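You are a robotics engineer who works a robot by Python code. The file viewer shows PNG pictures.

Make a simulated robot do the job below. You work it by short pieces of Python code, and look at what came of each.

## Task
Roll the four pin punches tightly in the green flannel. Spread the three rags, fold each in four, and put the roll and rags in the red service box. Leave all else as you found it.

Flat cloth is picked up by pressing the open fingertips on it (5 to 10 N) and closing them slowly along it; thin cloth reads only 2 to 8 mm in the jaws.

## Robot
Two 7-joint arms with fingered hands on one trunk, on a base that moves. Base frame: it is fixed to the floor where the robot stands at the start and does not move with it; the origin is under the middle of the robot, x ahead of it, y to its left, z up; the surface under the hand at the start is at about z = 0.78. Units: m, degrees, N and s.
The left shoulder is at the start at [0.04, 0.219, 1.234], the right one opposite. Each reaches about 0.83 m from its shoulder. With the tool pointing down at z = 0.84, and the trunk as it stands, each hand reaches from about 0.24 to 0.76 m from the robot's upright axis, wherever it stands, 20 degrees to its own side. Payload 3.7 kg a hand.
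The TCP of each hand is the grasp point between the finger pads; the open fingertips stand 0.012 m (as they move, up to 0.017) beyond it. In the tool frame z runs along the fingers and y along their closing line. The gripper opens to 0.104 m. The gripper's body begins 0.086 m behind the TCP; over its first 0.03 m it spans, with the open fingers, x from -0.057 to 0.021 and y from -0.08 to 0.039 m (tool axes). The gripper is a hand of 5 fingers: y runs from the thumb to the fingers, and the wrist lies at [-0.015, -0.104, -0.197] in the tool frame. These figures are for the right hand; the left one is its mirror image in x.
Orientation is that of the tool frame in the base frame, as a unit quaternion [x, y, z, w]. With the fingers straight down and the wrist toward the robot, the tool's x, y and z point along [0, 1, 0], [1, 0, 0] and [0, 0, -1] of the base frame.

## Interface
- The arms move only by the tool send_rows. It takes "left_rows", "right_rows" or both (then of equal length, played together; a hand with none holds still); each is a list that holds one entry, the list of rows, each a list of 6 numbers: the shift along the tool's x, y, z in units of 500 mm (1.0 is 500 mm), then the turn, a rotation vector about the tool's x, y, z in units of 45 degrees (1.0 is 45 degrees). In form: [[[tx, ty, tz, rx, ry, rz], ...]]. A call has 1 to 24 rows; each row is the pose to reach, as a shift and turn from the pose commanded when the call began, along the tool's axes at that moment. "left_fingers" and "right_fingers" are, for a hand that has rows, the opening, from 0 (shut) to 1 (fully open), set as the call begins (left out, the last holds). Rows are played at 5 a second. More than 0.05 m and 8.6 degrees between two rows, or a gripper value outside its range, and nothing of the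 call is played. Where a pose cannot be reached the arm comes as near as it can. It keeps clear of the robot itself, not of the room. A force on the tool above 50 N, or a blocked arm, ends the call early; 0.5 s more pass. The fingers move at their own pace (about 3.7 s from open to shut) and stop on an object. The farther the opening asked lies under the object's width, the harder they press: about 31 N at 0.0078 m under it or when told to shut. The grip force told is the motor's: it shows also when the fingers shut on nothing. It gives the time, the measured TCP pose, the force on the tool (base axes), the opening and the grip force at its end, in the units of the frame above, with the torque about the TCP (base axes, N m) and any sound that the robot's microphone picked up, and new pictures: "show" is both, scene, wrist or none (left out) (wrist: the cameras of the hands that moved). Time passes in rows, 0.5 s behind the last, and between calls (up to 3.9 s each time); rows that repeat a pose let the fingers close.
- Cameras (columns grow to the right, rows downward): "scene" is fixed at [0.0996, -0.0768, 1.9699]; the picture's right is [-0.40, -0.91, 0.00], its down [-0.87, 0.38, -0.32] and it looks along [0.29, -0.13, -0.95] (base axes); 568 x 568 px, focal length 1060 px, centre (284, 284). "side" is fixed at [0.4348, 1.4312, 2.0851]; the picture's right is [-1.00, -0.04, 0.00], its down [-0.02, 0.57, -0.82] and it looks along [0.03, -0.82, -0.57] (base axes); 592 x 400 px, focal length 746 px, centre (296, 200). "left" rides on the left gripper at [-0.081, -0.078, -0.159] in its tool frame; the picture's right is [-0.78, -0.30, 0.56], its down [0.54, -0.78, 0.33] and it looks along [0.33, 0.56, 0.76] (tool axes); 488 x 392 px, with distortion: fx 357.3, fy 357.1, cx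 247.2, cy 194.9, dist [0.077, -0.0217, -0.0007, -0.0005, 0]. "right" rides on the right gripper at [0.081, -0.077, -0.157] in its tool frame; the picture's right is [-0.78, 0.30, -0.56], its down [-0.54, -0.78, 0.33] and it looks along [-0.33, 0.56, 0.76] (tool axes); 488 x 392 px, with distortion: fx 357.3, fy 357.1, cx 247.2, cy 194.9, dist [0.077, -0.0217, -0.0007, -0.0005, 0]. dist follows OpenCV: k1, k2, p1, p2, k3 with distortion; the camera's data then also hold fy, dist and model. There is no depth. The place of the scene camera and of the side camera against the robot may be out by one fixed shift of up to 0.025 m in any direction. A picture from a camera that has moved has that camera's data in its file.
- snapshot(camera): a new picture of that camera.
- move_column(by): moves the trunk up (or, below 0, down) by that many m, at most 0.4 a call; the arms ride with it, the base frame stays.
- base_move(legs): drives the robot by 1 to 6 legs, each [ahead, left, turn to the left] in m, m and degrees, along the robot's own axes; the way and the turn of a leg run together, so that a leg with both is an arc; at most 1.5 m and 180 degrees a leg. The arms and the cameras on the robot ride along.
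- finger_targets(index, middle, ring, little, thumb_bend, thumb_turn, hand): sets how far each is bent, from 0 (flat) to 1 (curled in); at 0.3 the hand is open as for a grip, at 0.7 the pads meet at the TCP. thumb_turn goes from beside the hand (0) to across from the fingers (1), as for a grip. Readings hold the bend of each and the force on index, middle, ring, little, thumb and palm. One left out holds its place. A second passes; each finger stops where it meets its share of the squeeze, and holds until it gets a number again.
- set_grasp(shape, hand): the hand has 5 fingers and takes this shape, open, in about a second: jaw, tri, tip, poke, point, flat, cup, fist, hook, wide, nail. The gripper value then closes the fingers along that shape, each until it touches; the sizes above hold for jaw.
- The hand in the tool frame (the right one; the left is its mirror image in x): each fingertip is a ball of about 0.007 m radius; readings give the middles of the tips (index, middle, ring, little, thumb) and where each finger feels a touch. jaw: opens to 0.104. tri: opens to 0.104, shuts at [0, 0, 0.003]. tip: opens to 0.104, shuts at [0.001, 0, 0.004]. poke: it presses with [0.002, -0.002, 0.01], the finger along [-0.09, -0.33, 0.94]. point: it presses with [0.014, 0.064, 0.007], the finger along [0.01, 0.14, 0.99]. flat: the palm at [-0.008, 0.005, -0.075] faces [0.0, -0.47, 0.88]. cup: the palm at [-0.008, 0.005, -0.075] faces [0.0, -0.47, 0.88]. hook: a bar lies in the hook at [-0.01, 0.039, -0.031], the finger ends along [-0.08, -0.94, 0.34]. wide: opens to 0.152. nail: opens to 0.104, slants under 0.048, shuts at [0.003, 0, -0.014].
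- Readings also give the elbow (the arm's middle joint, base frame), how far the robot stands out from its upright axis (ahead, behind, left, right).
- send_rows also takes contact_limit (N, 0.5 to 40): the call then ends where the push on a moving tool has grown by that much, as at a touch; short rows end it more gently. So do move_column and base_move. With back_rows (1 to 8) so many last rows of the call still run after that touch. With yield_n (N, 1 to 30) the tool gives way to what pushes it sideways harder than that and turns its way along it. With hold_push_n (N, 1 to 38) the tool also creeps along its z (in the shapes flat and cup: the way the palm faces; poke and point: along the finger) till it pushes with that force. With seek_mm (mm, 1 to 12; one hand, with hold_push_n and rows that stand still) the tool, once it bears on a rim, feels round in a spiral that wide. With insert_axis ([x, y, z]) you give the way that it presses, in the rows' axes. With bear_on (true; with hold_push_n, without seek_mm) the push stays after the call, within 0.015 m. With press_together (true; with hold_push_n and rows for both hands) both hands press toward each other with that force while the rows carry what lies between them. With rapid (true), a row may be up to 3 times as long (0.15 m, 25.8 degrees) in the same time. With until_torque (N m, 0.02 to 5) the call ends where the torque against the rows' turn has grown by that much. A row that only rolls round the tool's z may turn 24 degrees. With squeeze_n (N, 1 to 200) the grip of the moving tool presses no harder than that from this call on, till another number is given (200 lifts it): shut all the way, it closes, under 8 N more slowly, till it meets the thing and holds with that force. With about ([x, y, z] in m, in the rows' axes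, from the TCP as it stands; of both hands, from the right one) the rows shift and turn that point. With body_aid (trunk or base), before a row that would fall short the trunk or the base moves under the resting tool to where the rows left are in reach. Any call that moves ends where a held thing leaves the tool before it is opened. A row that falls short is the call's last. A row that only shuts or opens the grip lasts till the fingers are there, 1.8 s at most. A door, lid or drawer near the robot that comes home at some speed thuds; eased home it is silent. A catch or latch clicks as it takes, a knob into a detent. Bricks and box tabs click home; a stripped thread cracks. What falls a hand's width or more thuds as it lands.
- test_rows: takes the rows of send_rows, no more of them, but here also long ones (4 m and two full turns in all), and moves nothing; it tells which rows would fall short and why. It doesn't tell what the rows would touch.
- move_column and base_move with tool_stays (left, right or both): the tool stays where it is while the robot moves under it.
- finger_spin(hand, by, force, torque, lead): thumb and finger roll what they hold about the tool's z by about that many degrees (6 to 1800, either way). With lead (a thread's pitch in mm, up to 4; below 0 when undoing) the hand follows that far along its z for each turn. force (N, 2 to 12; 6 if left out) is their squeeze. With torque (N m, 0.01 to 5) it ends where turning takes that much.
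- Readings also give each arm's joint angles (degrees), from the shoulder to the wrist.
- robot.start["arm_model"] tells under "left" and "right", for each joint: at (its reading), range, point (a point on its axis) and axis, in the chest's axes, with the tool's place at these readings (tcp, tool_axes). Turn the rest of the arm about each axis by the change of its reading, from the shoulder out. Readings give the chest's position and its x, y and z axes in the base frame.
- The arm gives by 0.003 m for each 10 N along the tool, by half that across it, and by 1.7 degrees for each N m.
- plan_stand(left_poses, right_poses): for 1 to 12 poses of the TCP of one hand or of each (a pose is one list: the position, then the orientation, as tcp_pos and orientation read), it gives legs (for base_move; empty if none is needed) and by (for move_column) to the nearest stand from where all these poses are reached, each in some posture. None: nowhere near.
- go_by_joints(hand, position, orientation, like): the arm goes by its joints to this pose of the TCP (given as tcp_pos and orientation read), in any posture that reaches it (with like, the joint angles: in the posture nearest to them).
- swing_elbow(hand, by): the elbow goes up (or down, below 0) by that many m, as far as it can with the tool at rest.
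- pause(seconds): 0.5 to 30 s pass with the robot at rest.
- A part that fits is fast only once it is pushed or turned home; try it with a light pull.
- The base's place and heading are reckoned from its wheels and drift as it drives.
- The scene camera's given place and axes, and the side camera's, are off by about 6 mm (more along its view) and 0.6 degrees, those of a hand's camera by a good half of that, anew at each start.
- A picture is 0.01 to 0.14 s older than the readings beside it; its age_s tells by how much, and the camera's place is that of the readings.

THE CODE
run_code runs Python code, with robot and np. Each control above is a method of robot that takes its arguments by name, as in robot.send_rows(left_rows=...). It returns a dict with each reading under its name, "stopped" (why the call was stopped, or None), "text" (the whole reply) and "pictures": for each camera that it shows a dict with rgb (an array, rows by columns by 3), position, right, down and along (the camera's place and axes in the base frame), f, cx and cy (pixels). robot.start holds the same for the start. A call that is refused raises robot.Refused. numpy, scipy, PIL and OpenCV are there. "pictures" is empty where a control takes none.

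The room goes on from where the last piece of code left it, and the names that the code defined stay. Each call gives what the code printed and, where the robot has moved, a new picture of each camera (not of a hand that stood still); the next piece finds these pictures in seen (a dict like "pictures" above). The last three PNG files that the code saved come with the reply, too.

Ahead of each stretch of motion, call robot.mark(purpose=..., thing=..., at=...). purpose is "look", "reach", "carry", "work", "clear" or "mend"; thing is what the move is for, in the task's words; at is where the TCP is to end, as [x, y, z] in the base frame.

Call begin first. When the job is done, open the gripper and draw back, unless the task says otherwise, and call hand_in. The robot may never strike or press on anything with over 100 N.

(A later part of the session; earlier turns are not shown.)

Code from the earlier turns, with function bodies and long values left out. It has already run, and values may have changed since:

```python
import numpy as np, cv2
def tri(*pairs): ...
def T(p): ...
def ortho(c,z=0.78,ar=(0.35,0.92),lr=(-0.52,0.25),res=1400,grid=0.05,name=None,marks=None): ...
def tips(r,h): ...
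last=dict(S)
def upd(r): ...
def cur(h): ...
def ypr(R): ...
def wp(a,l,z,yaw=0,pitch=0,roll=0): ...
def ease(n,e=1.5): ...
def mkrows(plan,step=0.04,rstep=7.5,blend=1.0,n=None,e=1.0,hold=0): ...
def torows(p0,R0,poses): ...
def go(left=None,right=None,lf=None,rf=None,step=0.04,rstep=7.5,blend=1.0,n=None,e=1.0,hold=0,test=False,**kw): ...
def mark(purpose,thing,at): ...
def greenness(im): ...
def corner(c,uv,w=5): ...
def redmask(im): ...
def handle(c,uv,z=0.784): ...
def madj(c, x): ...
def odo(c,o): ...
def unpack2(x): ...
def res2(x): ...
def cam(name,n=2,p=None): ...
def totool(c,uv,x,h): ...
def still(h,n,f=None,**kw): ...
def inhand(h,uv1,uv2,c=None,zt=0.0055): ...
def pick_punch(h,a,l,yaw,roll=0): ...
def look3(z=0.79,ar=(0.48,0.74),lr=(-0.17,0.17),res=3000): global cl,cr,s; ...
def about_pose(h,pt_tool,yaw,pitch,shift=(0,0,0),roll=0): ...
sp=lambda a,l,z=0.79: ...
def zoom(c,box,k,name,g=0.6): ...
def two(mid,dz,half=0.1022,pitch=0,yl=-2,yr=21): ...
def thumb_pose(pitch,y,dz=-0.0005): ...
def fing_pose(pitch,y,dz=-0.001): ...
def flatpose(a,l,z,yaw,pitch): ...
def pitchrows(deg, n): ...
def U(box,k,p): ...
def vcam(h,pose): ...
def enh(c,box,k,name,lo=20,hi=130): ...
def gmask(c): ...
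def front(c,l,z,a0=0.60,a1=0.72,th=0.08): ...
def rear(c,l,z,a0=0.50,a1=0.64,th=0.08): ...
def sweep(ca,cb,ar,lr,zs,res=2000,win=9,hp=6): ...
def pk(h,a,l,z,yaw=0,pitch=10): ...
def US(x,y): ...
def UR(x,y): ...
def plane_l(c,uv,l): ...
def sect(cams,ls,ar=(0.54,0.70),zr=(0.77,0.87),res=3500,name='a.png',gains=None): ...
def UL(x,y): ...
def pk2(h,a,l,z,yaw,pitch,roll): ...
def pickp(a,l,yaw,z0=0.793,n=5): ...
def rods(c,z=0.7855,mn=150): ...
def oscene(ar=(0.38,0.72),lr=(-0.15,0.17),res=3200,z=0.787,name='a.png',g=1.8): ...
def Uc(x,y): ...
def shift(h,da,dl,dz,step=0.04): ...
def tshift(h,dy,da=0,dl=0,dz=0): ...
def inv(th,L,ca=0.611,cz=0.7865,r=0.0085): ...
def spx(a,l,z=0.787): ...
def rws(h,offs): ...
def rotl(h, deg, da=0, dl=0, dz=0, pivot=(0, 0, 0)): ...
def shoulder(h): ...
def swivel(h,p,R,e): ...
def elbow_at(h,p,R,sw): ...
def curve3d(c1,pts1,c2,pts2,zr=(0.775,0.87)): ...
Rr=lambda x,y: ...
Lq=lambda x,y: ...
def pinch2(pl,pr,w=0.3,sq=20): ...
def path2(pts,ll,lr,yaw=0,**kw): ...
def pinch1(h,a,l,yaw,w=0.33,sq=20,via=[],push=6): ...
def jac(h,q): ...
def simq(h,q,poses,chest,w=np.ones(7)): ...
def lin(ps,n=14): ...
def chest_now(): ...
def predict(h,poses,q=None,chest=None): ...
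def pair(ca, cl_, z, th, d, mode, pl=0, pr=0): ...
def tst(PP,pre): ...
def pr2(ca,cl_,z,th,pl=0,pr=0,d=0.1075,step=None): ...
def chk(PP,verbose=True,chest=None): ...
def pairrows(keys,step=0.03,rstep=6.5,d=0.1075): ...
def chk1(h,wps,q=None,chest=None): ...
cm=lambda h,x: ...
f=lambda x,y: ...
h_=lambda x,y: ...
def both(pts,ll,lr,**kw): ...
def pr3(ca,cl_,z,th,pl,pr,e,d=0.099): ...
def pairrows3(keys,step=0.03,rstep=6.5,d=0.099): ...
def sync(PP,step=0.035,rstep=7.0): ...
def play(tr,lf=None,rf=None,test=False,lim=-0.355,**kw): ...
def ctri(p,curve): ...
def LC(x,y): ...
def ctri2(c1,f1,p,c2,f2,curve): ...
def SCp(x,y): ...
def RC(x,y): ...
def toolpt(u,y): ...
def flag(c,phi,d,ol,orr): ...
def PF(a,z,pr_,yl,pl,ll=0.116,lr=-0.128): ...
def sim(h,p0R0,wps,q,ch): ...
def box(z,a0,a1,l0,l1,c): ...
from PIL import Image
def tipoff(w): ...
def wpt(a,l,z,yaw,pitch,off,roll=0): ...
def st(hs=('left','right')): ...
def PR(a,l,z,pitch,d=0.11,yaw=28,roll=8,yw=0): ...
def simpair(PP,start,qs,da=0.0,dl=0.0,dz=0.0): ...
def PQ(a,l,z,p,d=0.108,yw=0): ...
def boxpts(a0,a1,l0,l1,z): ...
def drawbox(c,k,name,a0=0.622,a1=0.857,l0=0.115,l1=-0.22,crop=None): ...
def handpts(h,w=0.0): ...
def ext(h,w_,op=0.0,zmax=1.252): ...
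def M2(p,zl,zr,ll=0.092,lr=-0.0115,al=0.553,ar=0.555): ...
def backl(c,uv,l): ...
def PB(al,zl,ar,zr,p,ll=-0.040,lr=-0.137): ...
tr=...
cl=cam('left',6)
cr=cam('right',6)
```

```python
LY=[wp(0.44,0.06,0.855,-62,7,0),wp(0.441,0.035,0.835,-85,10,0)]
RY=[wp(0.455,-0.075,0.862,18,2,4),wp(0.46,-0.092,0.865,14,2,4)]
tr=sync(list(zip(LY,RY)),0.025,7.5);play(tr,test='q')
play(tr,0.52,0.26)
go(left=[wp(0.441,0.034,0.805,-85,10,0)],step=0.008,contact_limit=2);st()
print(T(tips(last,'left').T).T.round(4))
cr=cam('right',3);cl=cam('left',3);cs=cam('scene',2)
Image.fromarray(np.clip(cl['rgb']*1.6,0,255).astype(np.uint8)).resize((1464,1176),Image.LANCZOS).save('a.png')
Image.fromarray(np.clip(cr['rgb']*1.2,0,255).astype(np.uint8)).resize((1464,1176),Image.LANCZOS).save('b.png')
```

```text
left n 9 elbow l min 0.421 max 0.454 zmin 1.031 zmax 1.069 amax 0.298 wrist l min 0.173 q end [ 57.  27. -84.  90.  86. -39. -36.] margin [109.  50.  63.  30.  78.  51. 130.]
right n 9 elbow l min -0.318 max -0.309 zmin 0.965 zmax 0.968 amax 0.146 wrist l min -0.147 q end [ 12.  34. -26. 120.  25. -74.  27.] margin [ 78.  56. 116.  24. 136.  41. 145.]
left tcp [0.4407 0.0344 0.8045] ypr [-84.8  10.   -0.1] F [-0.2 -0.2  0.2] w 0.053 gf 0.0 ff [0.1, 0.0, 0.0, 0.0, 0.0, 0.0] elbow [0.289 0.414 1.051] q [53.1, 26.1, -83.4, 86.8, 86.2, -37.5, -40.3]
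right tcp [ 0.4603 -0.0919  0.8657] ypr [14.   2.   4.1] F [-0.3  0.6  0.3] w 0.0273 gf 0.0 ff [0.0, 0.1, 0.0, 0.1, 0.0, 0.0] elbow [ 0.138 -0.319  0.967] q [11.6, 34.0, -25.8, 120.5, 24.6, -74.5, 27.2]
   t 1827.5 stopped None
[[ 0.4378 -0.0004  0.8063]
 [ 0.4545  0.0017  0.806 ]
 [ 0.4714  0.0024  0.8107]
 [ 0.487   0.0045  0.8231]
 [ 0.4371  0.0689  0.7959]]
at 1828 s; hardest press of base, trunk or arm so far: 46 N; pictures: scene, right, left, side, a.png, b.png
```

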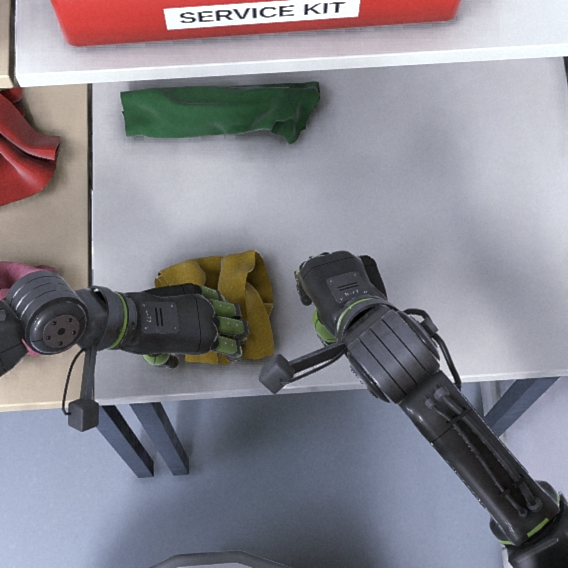

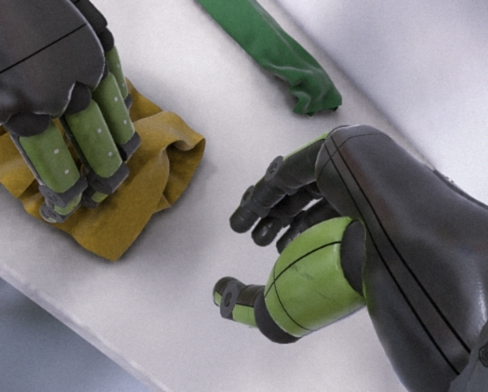

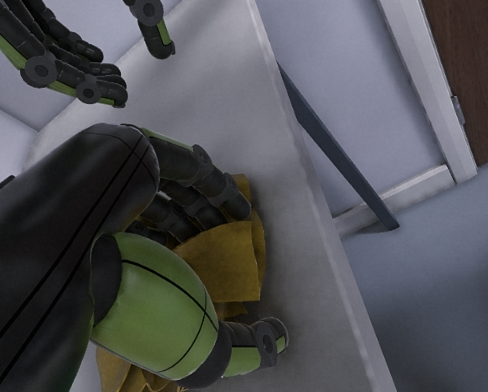

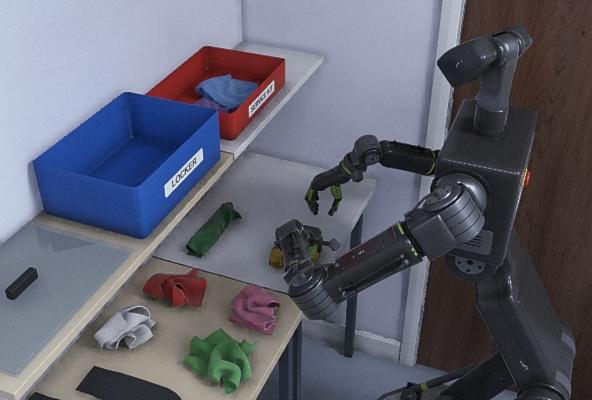

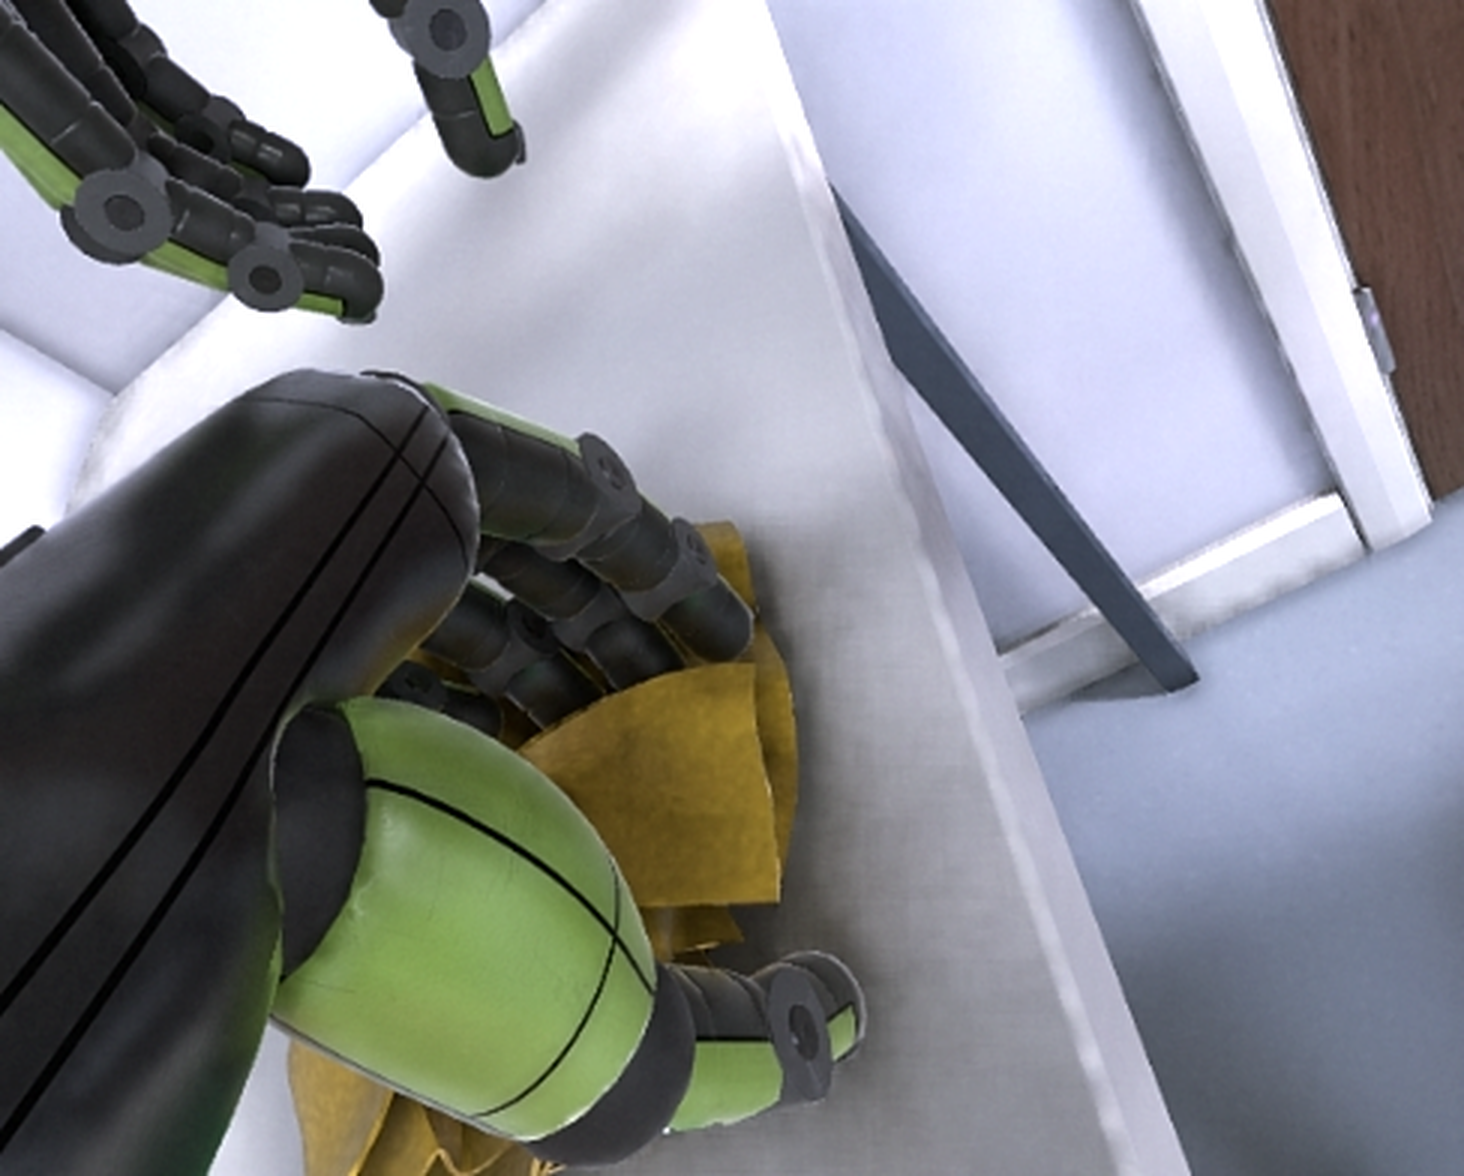

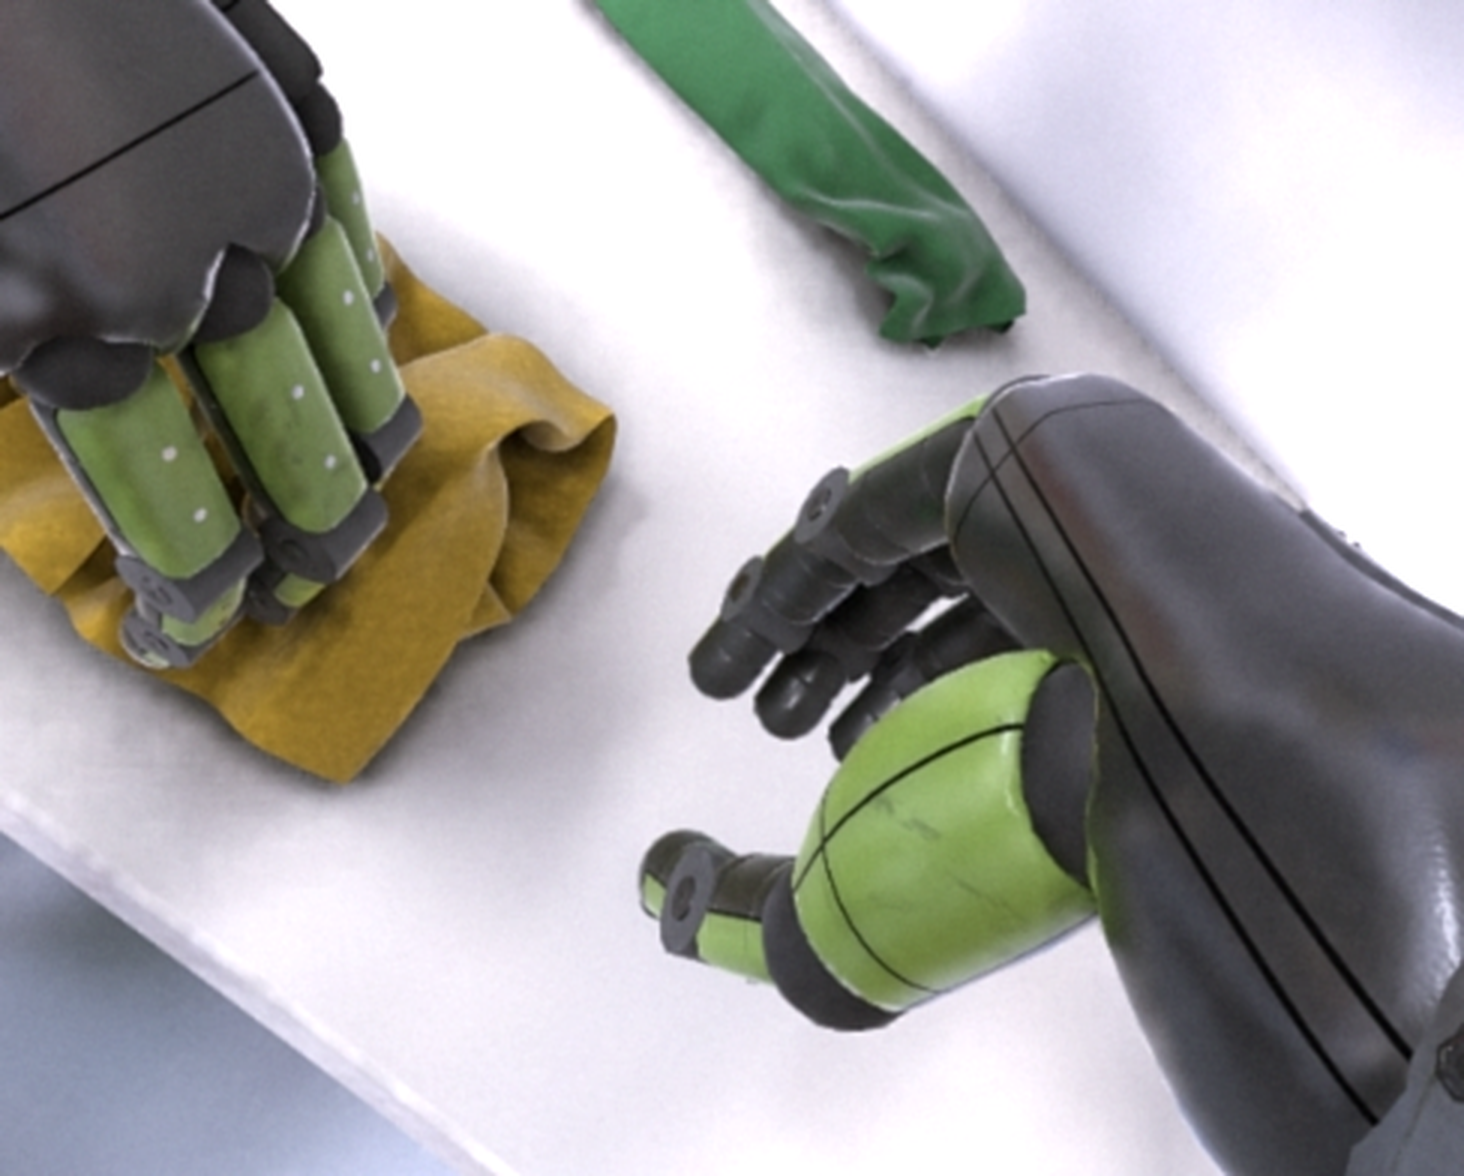

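```python
cl=cam('left',12);cr=cam('right',8);cs=cam('scene',6)
def enh2(c,box,k,name,lo,hi,sh=1.0):
    im=c['rgb'][box[1]:box[3],box[0]:box[2]].astype(np.float32)
    im=im+sh*(im-cv2.GaussianBlur(im,(0,0),1.2))
    im=np.clip((im-lo)/(hi-lo),0,1)*255
    Image.fromarray(cv2.resize(im.astype(np.uint8),None,fx=k,fy=k,interpolation=cv2.INTER_LANCZOS4)).save(name)
enh2(cl,(170,165,300,335),8,'a.png',5,100)
enh2(cr,(0,120,140,275),8,'b.png',20,180)
```

```text
at 1828 s; hardest press of base, trunk or arm so far: 46 N; pictures: a.png, b.png
```

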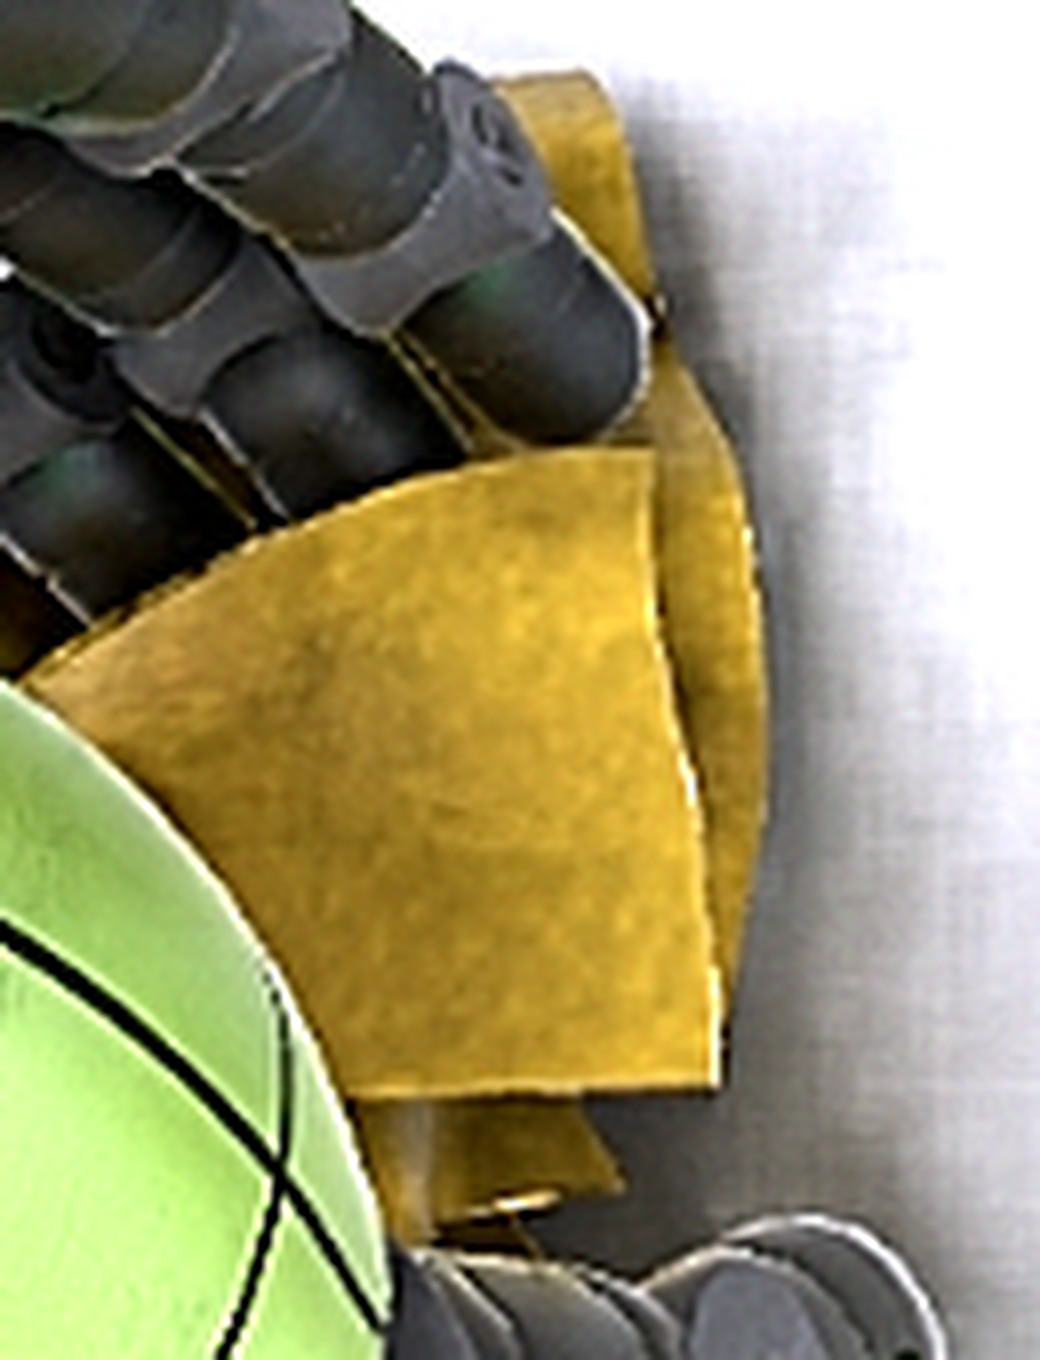

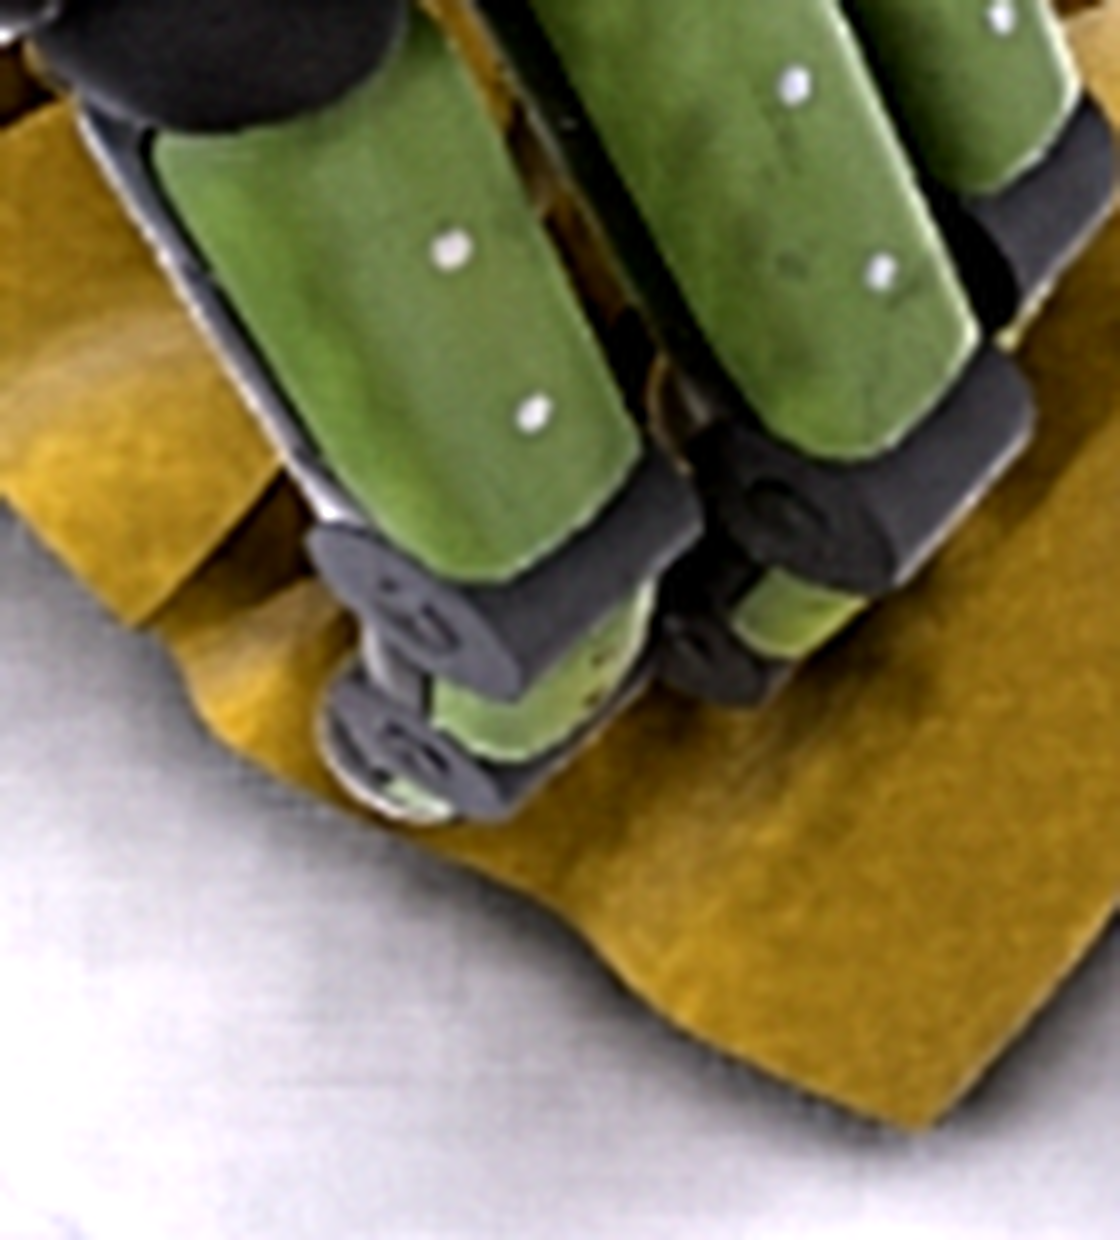

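```python
mark('mend','yellow rag: take the ends of its first fold and shake out the pleats',[0.445,-0.032,0.792])
go(left=[wp(0.441,0.036,0.842,-85,10,0)],step=0.02)
tr=sync([(wp(0.432,0.09,0.865,-80,8,0),wp(0.452,-0.065,0.85,12,1,3)),(wp(0.425,0.135,0.87,-75,6,0),wp(0.4445,-0.033,0.822,10,0,2))],0.025,7);play(tr,test='q')
play(tr,0.33,0.27);st()
tp=list(T(tips(last,'right').T).T);print(np.array(tp).round(4))
cr=cam('right',3);cl=cam('left',3)
ortho(cr,0.79,(0.40,0.54),(-0.09,0.07),6000,0.02,'a.png',marks=tp);
Image.fromarray(np.clip(cl['rgb']*1.6,0,255).astype(np.uint8)).resize((976,784),Image.LANCZOS).save('b.png')
```

```text
left n 6 elbow l min 0.433 max 0.505 zmin 1.074 zmax 1.105 amax 0.296 wrist l min 0.182 q end [ 59.  45. -83. 108.  78. -40. -20.] margin [111.  53.  63.  36.  79.  75. 139.]
right n 6 elbow l min -0.313 max -0.263 zmin 0.938 zmax 0.964 amax 0.140 wrist l min -0.141 q end [ 11.  23. -35. 116.   8. -77.  34.] margin [ 77.  46. 112.  24. 140.  38. 138.]
left tcp [0.4252 0.1346 0.8706] ypr [-75.    6.1  -0.2] F [-0.1 -0.6  0.5] w 0.0351 gf 0.1 ff [0.1, 0.1, 0.0, 0.0, 0.0, 0.0] elbow [0.254 0.506 1.106] q [58.9, 45.8, -83.2, 108.3, 78.4, -40.4, -20.1]
right tcp [ 0.4441 -0.0326  0.8221] ypr [10.   0.2  1.8] F [-0.2  0.6  0.3] w 0.0281 gf 0.2 ff [0.0, 0.0, 0.0, 0.1, 0.0, 0.0] elbow [ 0.136 -0.263  0.938] q [10.5, 23.3, -35.1, 116.5, 7.3, -77.6, 34.0]
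   t 1830.4 stopped None
[[ 0.4637 -0.0236  0.8184]
 [ 0.4667 -0.0395  0.818 ]
 [ 0.4707 -0.0559  0.8215]
 [ 0.4753 -0.0706  0.8333]
 [ 0.4221 -0.0358  0.8187]]
at 1830 s; hardest press of base, trunk or arm so far: 46 N; pictures: scene, right, left, side, a.png, b.png
```

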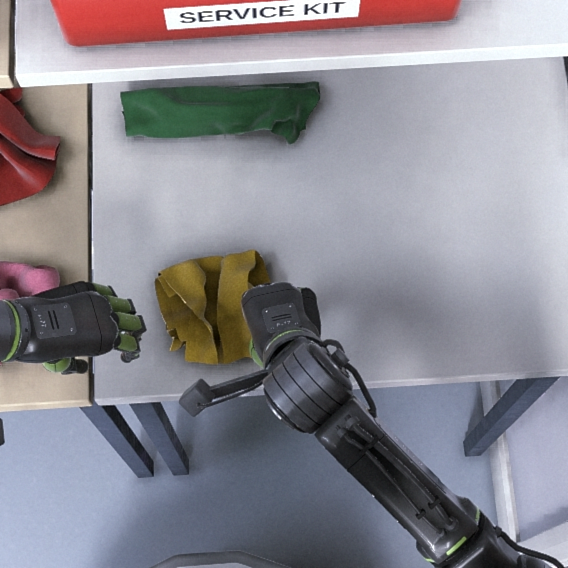

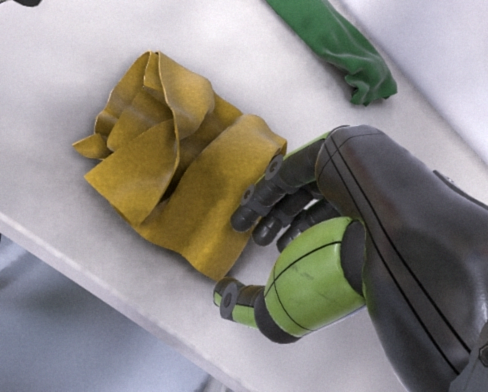

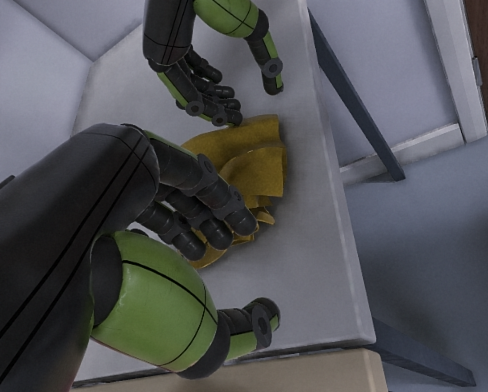

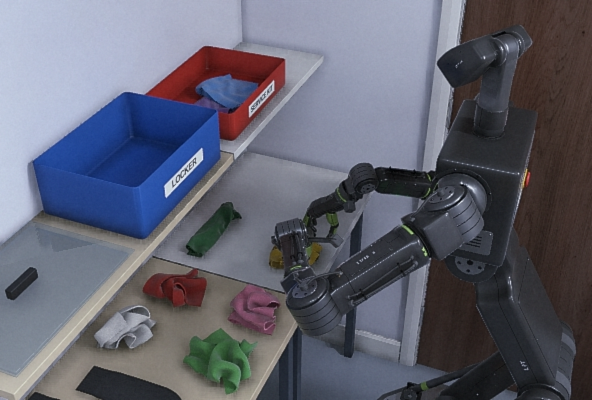

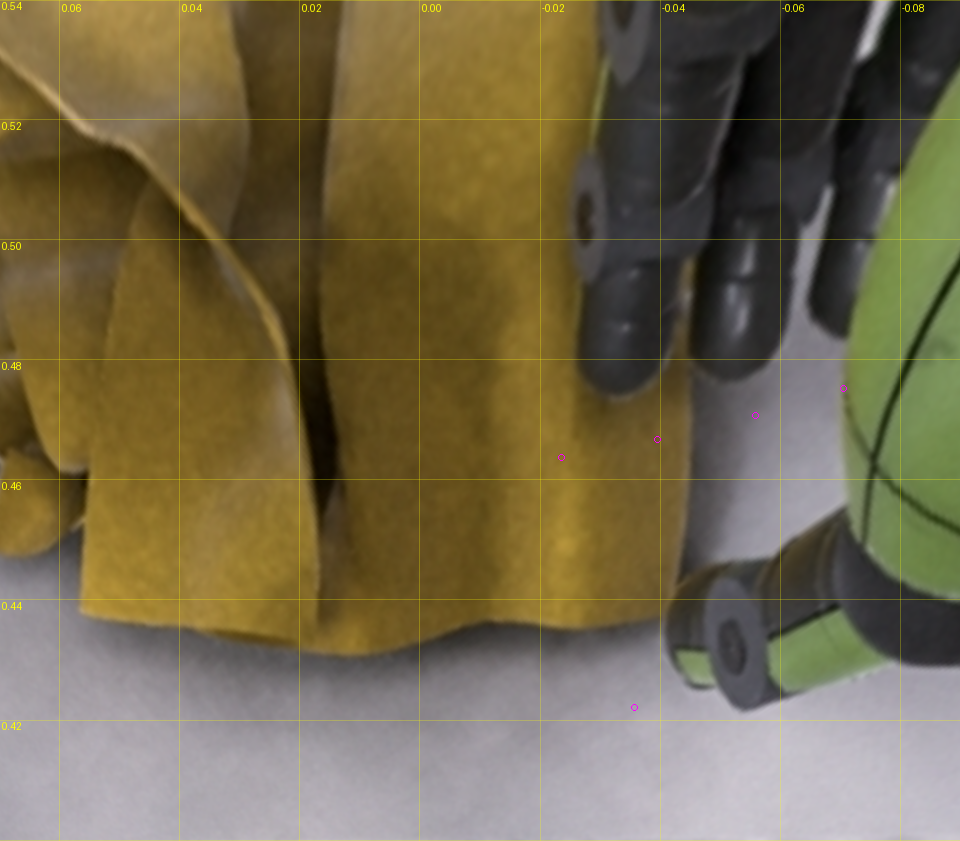

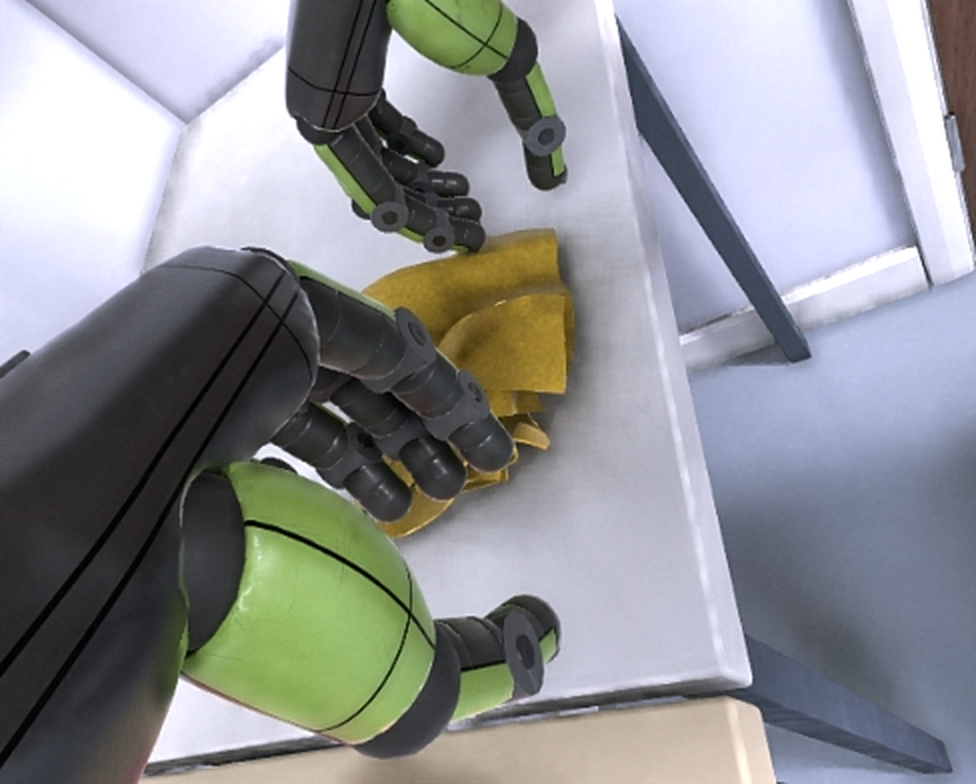

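```python
go(right=[wp(0.4445,-0.031,0.7925,10,8,1)],step=0.008,contact_limit=2);st('right')
go(right=[wp(0.452,-0.030,0.7925,10,8,1)],rf=0.0,n=6,hold=3,squeeze_n=21);st('right')
go(right=[wp(0.452,-0.031,0.825,9,7,1),wp(0.475,-0.033,0.865,7,7,1)],step=0.018);st('right')
cr=cam('right',2);cl=cam('left',2);cs=cam('scene',2)
Image.fromarray(np.hstack([np.clip(cl['rgb']*1.6,0,255).astype(np.uint8),np.clip(cr['rgb']*1.2,0,255).astype(np.uint8)])).resize((1952,784),Image.LANCZOS).save('b.png')
```

```text
right tcp [ 0.4444 -0.0308  0.793 ] ypr [10.1  7.8  1.1] F [0.  0.4 2. ] w 0.0268 gf 0.1 ff [0.0, 0.1, 0.0, 0.0, 1.7, 0.0] elbow [ 0.102 -0.267  0.933] q [4.0, 23.9, -36.4, 114.2, -2.7, -64.0, 37.0]
   t 1832.7 stopped stopped in row 5 (right hand): the force on the tool changed by as much as was asked; the commanded pose now lies on the row's line, as far along as the tool got
right tcp [ 0.4517 -0.0303  0.7926] ypr [10.   7.9  1.2] F [-0.8  0.4  2.4] w 0.0 gf 21.0 ff [0.0, 0.0, 0.1, 0.1, 0.0, 0.0] elbow [ 0.108 -0.265  0.933] q [5.1, 23.6, -36.3, 112.9, -2.0, -63.7, 36.6]
   t 1836.1 stopped None
right tcp [ 0.4755 -0.0334  0.8647] ypr [6.7 7.3 0.5] F [-0.1  0.9 -0.5] w 0.0 gf 20.3 ff [0.0, 0.0, 0.0, 0.0, 0.0, 0.1] elbow [ 0.149 -0.25   0.937] q [12.9, 20.8, -33.5, 118.8, 1.6, -79.1, 34.7]
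   t 1838.0 stopped None
at 1838 s; hardest press of base, trunk or arm so far: 46 N; pictures: scene, right, side, b.png
```

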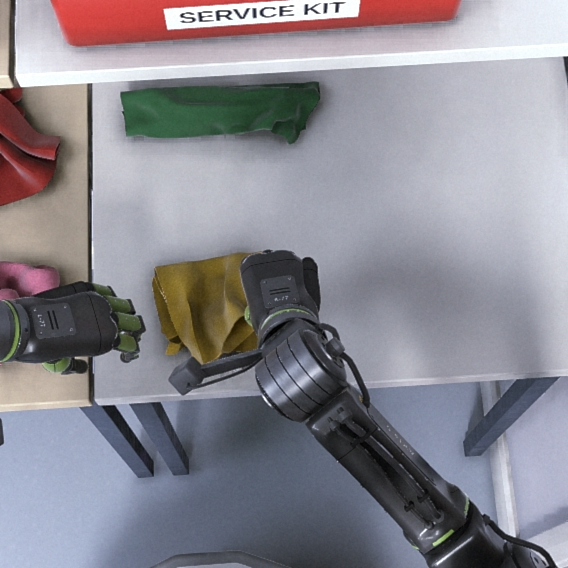

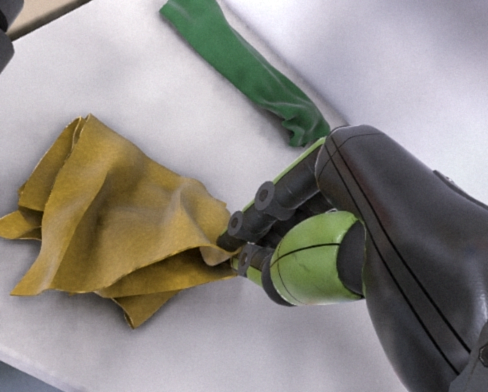

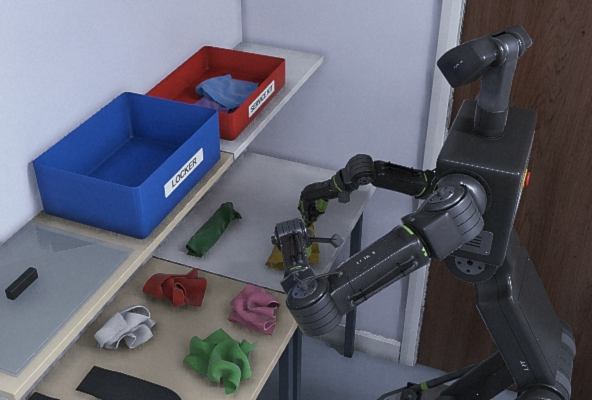

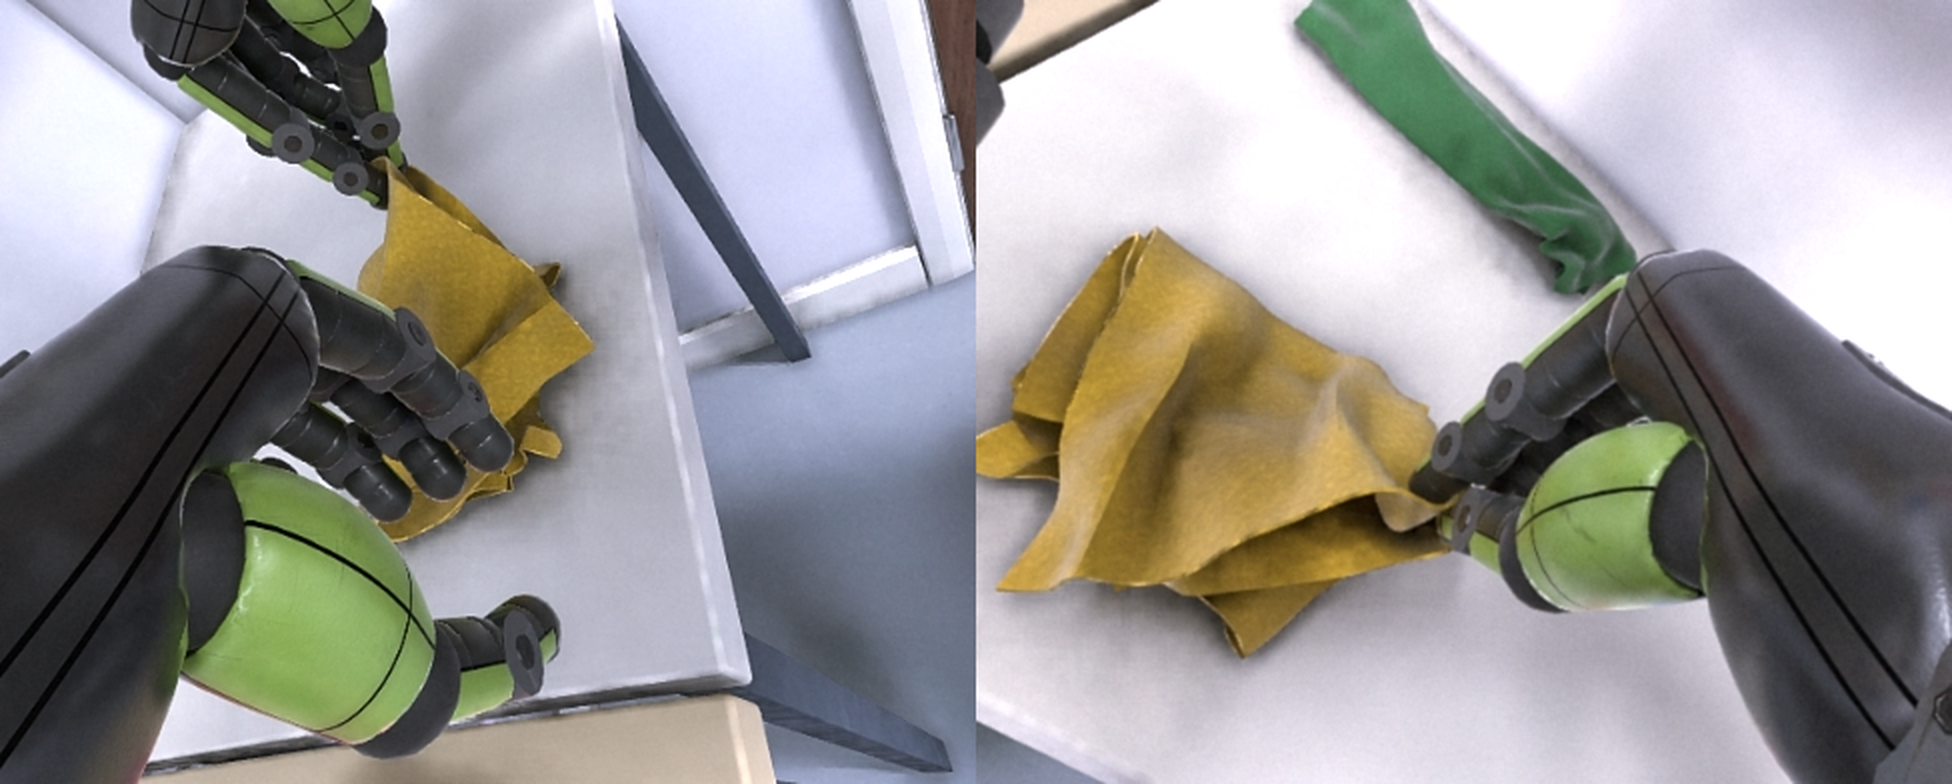

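```python
P=[wp(0.535,-0.035,0.905,3,8,0),wp(0.605,-0.038,0.90,-3,9,0),wp(0.662,-0.04,0.872,-8,10,0)]
go(right=P,step=0.022,test='q')
go(right=P,step=0.022);st('right')
cr=cam('right',2);cl=cam('left',3);cs=cam('scene',4)
Image.fromarray(np.hstack([np.clip(cl['rgb']*1.6,0,255).astype(np.uint8),np.clip(cr['rgb']*1.2,0,255).astype(np.uint8)])).resize((1952,784),Image.LANCZOS).save('b.png')
oscene((0.38,0.72),(-0.12,0.16),3200,0.785,'a.png',1.5)
```

```text
right n 11 elbow l min -0.246 max -0.172 zmin 0.939 zmax 0.987 amax 0.271 wrist l min -0.064 q end [ 38.   7. -31.  76.  -5. -68.  40.] margin [ 81.  30. 114.  27. 159.  32. 132.]
right tcp [ 0.6613 -0.0384  0.8712] ypr [-7.4  9.8 -0.2] F [-0.2  0.9  0.3] w 0.0 gf 21.2 ff [0.0, 0.0, 0.1, 0.0, 0.0, 0.0] elbow [ 0.281 -0.195  0.998] q [40.7, 11.1, -38.7, 76.7, 0.1, -69.1, 45.3]
   t 1840.9 stopped None
at 1841 s; hardest press of base, trunk or arm so far: 46 N; pictures: scene, right, side, b.png, a.png
```

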